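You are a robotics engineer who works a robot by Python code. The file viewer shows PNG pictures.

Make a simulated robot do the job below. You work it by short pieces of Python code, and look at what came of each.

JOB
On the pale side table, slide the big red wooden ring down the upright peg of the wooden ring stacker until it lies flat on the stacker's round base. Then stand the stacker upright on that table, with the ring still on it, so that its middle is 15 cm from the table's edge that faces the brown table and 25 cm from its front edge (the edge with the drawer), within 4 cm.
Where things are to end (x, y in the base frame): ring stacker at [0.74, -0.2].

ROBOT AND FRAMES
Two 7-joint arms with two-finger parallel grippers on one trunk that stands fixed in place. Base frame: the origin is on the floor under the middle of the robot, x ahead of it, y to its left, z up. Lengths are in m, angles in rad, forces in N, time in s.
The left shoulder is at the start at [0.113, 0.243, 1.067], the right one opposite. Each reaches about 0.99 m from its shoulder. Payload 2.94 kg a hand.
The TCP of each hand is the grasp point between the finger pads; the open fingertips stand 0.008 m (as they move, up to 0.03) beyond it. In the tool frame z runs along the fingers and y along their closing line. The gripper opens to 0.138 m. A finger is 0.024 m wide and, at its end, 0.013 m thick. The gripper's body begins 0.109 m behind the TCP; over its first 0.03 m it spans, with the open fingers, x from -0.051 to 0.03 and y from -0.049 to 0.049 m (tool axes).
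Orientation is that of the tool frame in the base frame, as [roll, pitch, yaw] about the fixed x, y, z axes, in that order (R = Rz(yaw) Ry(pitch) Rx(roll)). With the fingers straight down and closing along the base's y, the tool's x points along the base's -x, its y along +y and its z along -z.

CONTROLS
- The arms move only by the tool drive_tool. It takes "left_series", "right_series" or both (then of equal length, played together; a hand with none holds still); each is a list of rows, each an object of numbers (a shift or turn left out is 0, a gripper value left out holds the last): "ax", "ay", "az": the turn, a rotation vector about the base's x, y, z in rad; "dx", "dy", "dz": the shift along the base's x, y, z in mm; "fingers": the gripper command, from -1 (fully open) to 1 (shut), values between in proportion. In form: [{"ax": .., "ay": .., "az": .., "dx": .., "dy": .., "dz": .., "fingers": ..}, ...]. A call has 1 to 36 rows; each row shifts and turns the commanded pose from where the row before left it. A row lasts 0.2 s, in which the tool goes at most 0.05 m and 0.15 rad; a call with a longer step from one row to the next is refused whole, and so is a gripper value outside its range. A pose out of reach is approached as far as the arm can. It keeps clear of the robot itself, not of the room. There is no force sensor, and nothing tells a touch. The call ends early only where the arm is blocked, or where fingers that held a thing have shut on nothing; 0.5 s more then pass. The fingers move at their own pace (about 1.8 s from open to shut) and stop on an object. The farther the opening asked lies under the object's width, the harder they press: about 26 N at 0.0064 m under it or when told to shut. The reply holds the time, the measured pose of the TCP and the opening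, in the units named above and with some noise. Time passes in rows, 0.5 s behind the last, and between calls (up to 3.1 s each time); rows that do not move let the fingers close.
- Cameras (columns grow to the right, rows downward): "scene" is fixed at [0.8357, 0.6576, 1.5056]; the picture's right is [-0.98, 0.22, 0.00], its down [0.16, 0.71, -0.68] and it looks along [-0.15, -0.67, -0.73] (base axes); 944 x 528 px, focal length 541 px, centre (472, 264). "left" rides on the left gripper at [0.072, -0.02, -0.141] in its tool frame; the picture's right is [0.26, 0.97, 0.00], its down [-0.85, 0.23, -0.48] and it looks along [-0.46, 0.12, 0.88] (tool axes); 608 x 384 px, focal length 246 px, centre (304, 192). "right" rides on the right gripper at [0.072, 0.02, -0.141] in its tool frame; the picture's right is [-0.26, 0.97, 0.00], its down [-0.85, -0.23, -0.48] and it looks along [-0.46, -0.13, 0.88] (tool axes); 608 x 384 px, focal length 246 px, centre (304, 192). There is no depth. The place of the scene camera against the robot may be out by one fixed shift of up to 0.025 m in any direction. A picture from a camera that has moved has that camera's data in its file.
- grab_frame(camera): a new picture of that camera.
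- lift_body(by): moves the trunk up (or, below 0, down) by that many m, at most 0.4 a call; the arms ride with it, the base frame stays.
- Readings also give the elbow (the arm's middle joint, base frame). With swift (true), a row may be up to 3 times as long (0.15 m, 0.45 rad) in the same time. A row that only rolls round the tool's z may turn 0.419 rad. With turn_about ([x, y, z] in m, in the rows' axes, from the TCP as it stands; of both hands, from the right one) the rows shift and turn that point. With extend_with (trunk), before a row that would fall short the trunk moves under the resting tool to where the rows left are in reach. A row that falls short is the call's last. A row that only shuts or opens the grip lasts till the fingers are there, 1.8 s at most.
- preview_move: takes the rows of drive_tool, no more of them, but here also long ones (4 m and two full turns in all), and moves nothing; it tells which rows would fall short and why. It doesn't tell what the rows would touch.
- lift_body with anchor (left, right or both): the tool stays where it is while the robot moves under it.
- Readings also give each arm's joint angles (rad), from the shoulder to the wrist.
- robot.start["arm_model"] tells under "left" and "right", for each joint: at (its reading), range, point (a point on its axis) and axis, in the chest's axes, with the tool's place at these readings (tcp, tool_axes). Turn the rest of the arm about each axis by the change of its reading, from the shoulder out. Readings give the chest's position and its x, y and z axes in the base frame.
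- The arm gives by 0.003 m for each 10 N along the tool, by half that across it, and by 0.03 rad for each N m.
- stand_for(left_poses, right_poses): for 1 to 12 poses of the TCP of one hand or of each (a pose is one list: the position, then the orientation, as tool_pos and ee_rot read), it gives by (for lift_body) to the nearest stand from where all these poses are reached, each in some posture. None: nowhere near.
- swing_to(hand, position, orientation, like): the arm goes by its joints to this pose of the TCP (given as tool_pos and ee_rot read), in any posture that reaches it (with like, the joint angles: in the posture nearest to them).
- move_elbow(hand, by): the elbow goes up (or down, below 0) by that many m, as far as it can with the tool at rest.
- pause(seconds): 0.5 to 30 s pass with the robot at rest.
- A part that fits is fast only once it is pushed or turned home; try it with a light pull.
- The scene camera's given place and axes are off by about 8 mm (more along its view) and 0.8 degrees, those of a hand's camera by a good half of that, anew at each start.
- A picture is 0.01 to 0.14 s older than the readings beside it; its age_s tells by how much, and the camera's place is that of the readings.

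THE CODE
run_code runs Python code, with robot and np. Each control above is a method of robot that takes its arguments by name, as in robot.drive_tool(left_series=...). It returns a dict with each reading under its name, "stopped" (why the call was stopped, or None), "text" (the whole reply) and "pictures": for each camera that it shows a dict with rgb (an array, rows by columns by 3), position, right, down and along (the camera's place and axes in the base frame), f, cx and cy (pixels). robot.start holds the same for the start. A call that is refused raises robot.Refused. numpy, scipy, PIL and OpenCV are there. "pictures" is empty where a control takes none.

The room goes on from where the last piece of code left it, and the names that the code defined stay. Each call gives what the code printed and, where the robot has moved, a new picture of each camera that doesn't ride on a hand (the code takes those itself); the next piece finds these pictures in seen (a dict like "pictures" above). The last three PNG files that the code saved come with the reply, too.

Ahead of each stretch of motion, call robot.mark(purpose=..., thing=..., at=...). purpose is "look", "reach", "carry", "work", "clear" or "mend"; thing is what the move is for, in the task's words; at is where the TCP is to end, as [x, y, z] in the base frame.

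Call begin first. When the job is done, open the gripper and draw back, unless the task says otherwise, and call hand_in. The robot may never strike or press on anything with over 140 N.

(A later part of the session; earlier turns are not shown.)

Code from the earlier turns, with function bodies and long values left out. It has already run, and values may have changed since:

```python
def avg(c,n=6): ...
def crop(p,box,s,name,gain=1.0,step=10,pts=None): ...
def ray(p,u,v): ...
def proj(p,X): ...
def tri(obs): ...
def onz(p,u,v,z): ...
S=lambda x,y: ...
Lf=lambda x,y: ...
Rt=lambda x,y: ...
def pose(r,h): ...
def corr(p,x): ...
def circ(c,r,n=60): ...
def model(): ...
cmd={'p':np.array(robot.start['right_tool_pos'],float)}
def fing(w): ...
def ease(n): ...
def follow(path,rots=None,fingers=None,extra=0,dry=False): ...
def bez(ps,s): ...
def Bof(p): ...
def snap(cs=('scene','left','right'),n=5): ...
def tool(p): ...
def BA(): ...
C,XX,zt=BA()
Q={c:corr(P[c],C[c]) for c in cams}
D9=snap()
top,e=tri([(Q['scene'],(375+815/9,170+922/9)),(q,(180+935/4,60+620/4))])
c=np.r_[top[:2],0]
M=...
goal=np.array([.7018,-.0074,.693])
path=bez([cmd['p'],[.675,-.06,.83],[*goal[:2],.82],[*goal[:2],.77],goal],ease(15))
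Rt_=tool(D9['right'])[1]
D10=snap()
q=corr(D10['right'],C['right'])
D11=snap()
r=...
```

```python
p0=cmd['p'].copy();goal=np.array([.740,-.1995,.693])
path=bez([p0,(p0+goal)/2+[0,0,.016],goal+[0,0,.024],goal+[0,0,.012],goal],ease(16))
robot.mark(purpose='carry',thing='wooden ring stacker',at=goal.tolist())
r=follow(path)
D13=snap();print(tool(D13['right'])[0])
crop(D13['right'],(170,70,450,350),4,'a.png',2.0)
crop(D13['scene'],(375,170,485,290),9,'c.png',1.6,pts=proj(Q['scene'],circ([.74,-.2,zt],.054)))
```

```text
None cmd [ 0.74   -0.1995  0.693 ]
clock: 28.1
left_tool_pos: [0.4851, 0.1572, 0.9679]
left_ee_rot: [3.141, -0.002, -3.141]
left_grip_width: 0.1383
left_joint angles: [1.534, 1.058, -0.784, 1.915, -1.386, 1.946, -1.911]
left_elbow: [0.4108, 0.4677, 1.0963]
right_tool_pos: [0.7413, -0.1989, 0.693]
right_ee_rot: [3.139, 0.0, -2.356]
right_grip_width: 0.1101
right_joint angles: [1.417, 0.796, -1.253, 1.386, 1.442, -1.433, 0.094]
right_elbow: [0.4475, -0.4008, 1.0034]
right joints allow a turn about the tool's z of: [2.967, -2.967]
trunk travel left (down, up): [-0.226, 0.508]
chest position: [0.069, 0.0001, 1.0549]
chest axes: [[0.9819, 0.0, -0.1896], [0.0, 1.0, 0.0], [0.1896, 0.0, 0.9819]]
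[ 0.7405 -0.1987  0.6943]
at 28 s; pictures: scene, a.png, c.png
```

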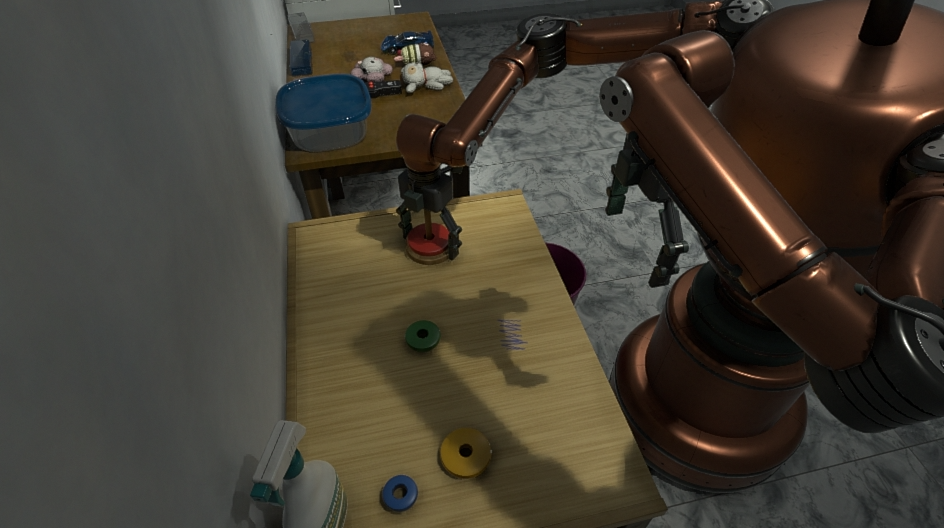

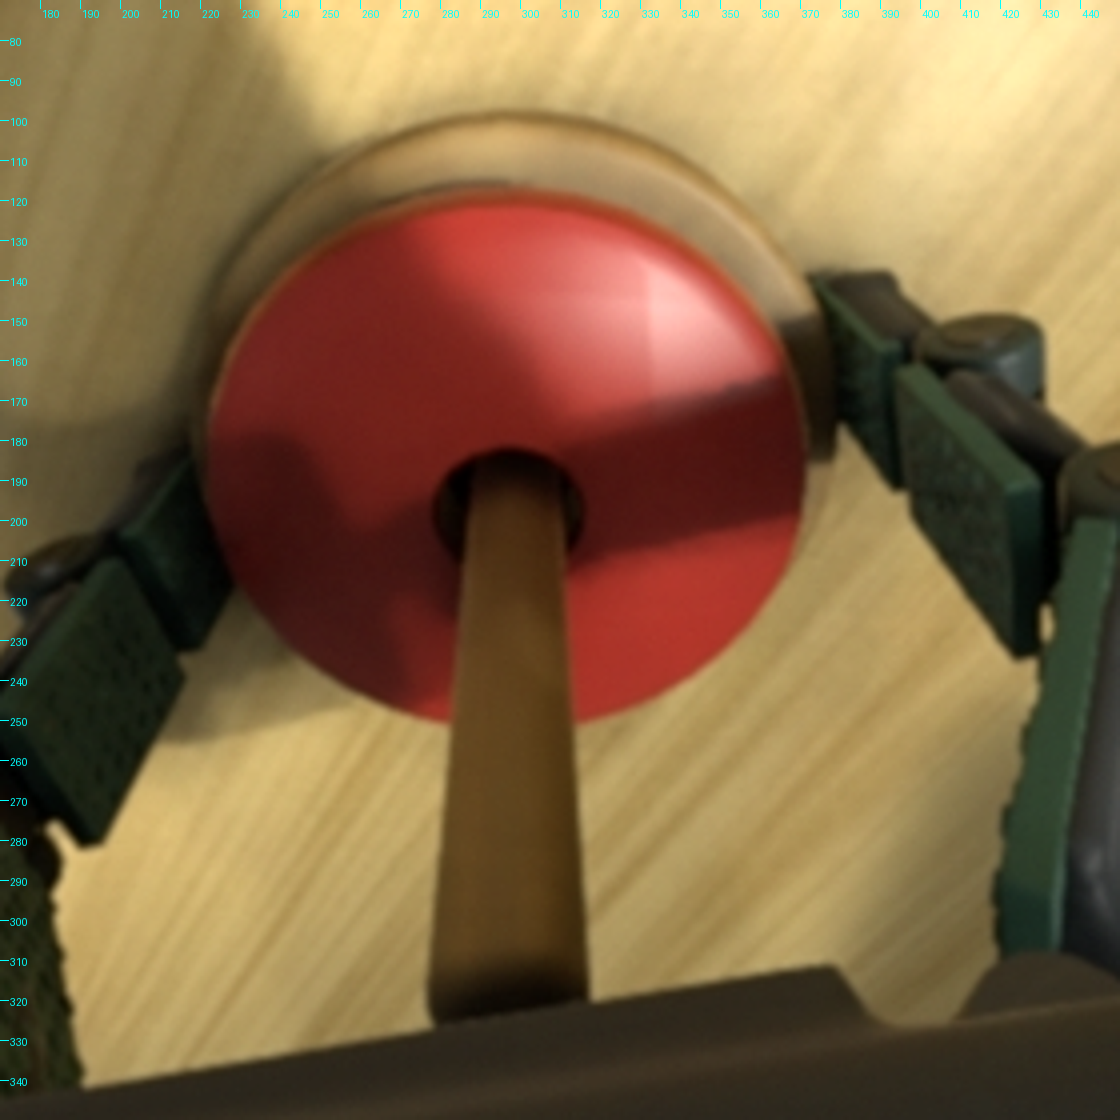

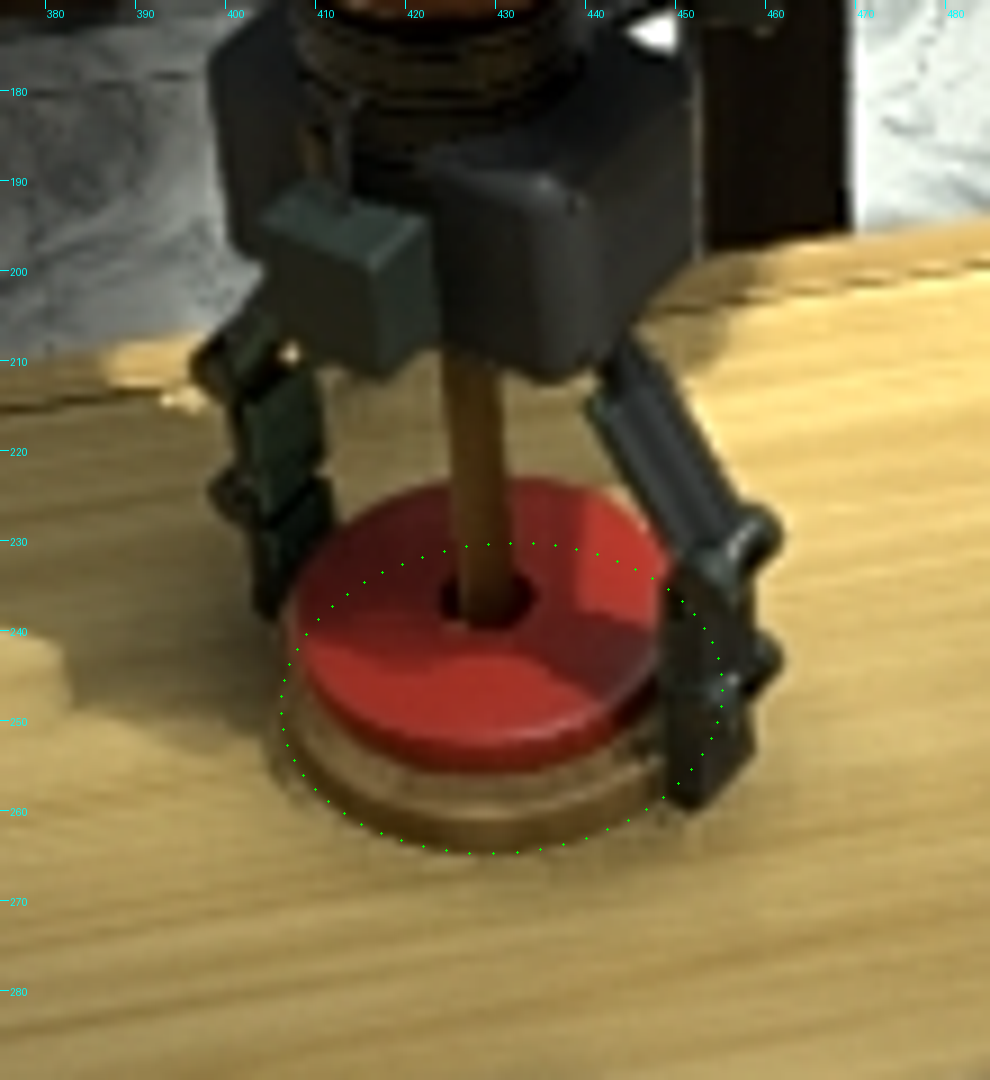

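```python
p0=cmd['p'].copy();goal=np.array([.69,-.25,.89])
path=bez([p0,p0+[0,0,.08],p0+[0,0,.16],goal],ease(10))
_=follow(path,dry=True)
robot.mark(purpose='clear',thing='wooden ring stacker',at=goal.tolist())
r=robot.drive_tool(right_series=[dict(fingers=-1)]);print(r['right_grip_width'],r['stopped'])
r=follow(path)
D14=snap();q=corr(D14['right'],C['right'])
c=np.array([.74,-.2,0])
M=np.vstack([circ(c+[0,0,.6707],.054),circ(c+[0,0,.7015],.0108,16),circ(c+[0,0,.782],.0065,12)]+[circ(XX[k],.0105,16) for k in ['green','yellow','blue']])
crop(D14['right'],(200,80,400,260),5,'a.png',1.5,pts=proj(q,M))
crop(D14['scene'],(375,170,485,290),9,'b.png',1.4,pts=proj(Q['scene'],M))
crop(D14['scene'],(240,160,680,528),3,'c.png',1.4,step=50,pts=proj(Q['scene'],M))
```

```text
every row is in reach
0.1381 None
None cmd [ 0.69 -0.25  0.89]
clock: 31.2
left_tool_pos: [0.485, 0.1573, 0.968]
left_ee_rot: [3.141, -0.002, -3.141]
left_grip_width: 0.1383
left_joint angles: [1.534, 1.058, -0.784, 1.915, -1.386, 1.944, -1.911]
left_elbow: [0.4108, 0.4677, 1.0963]
right_tool_pos: [0.69, -0.2489, 0.8907]
right_ee_rot: [3.141, 0.001, -2.356]
right_grip_width: 0.1381
right_joint angles: [1.587, 1.084, -1.103, 1.672, 1.667, -1.691, 0.159]
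right_elbow: [0.4117, -0.473, 1.101]
right joints allow a turn about the tool's z of: [2.793, -3.142]
trunk travel left (down, up): [-0.226, 0.508]
chest position: [0.0688, -0.0, 1.055]
chest axes: [[0.9819, 0.0001, -0.1893], [-0.0001, 1.0, 0.0001], [0.1893, -0.0001, 0.9819]]
at 31 s; pictures: scene, a.png, b.png, c.png
```

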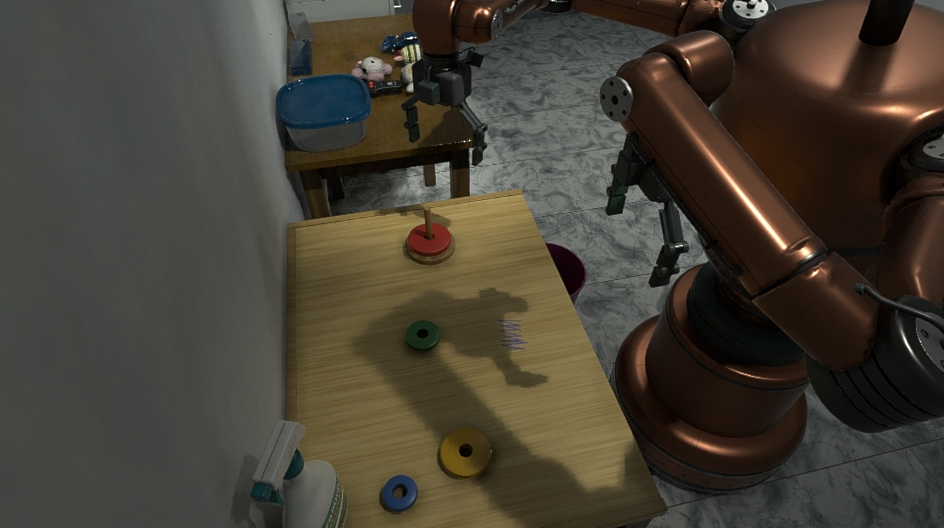

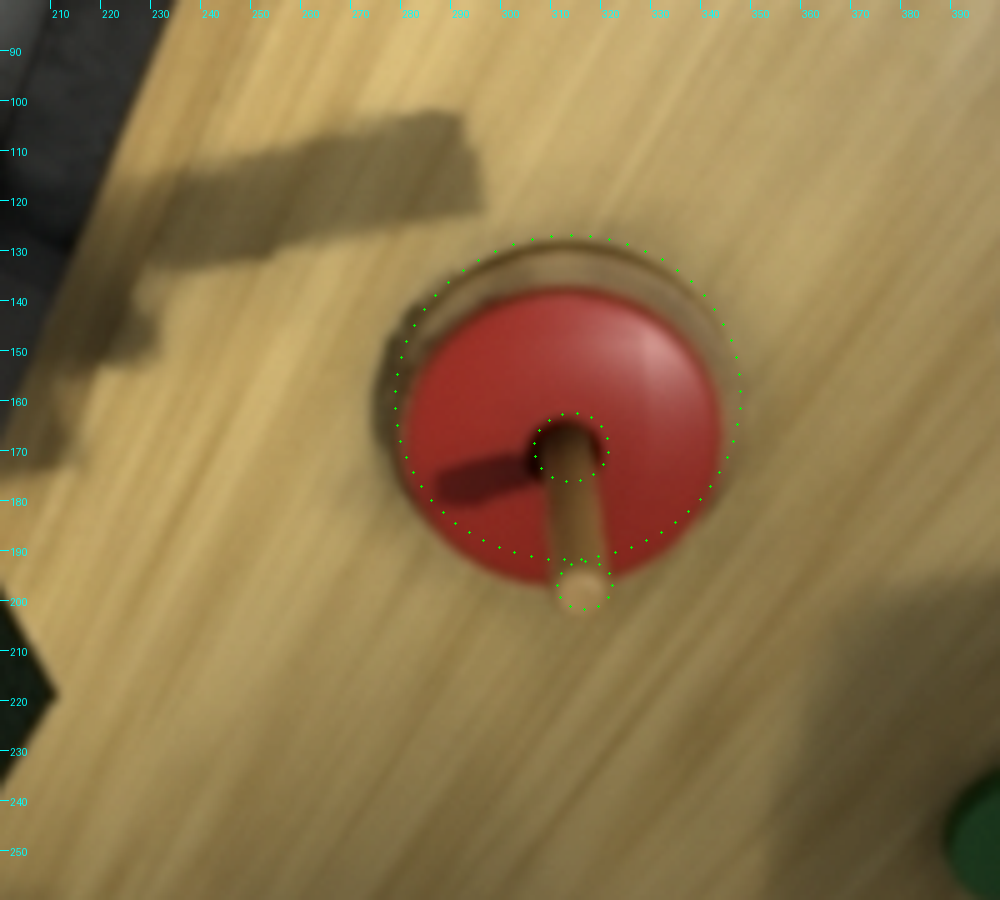

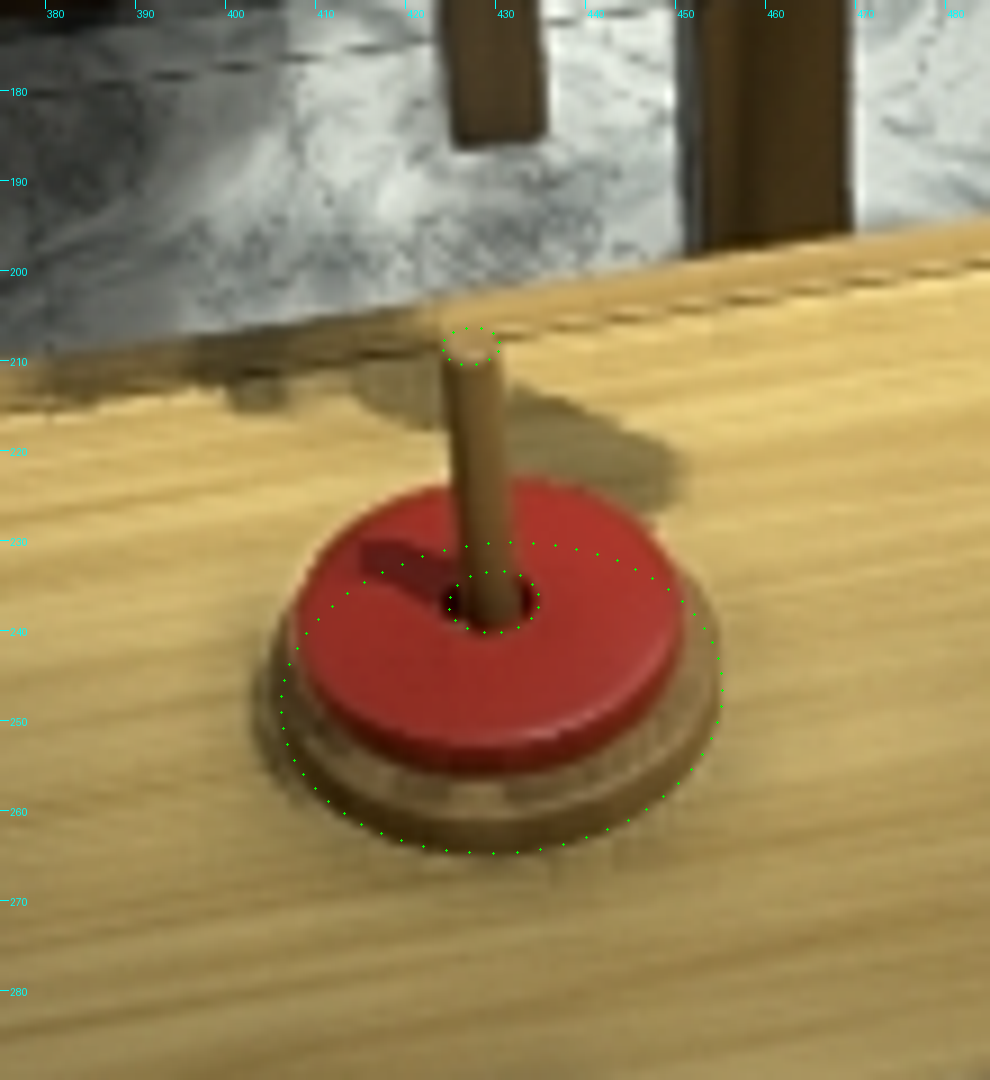

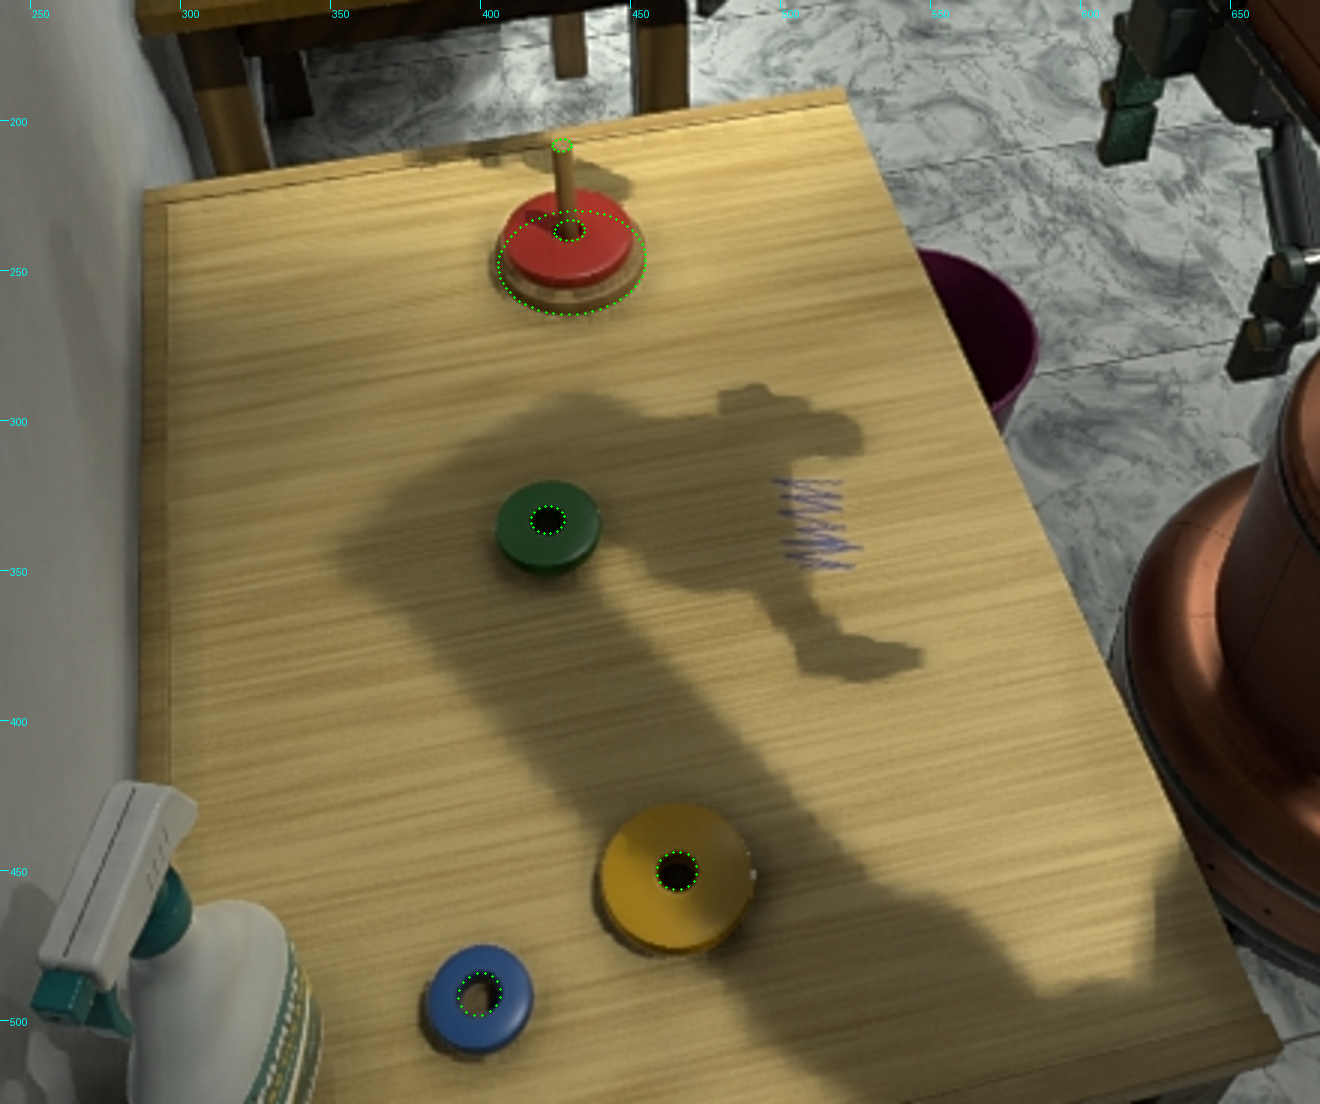

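Request:
hand_in()

```text
Handed in.
```

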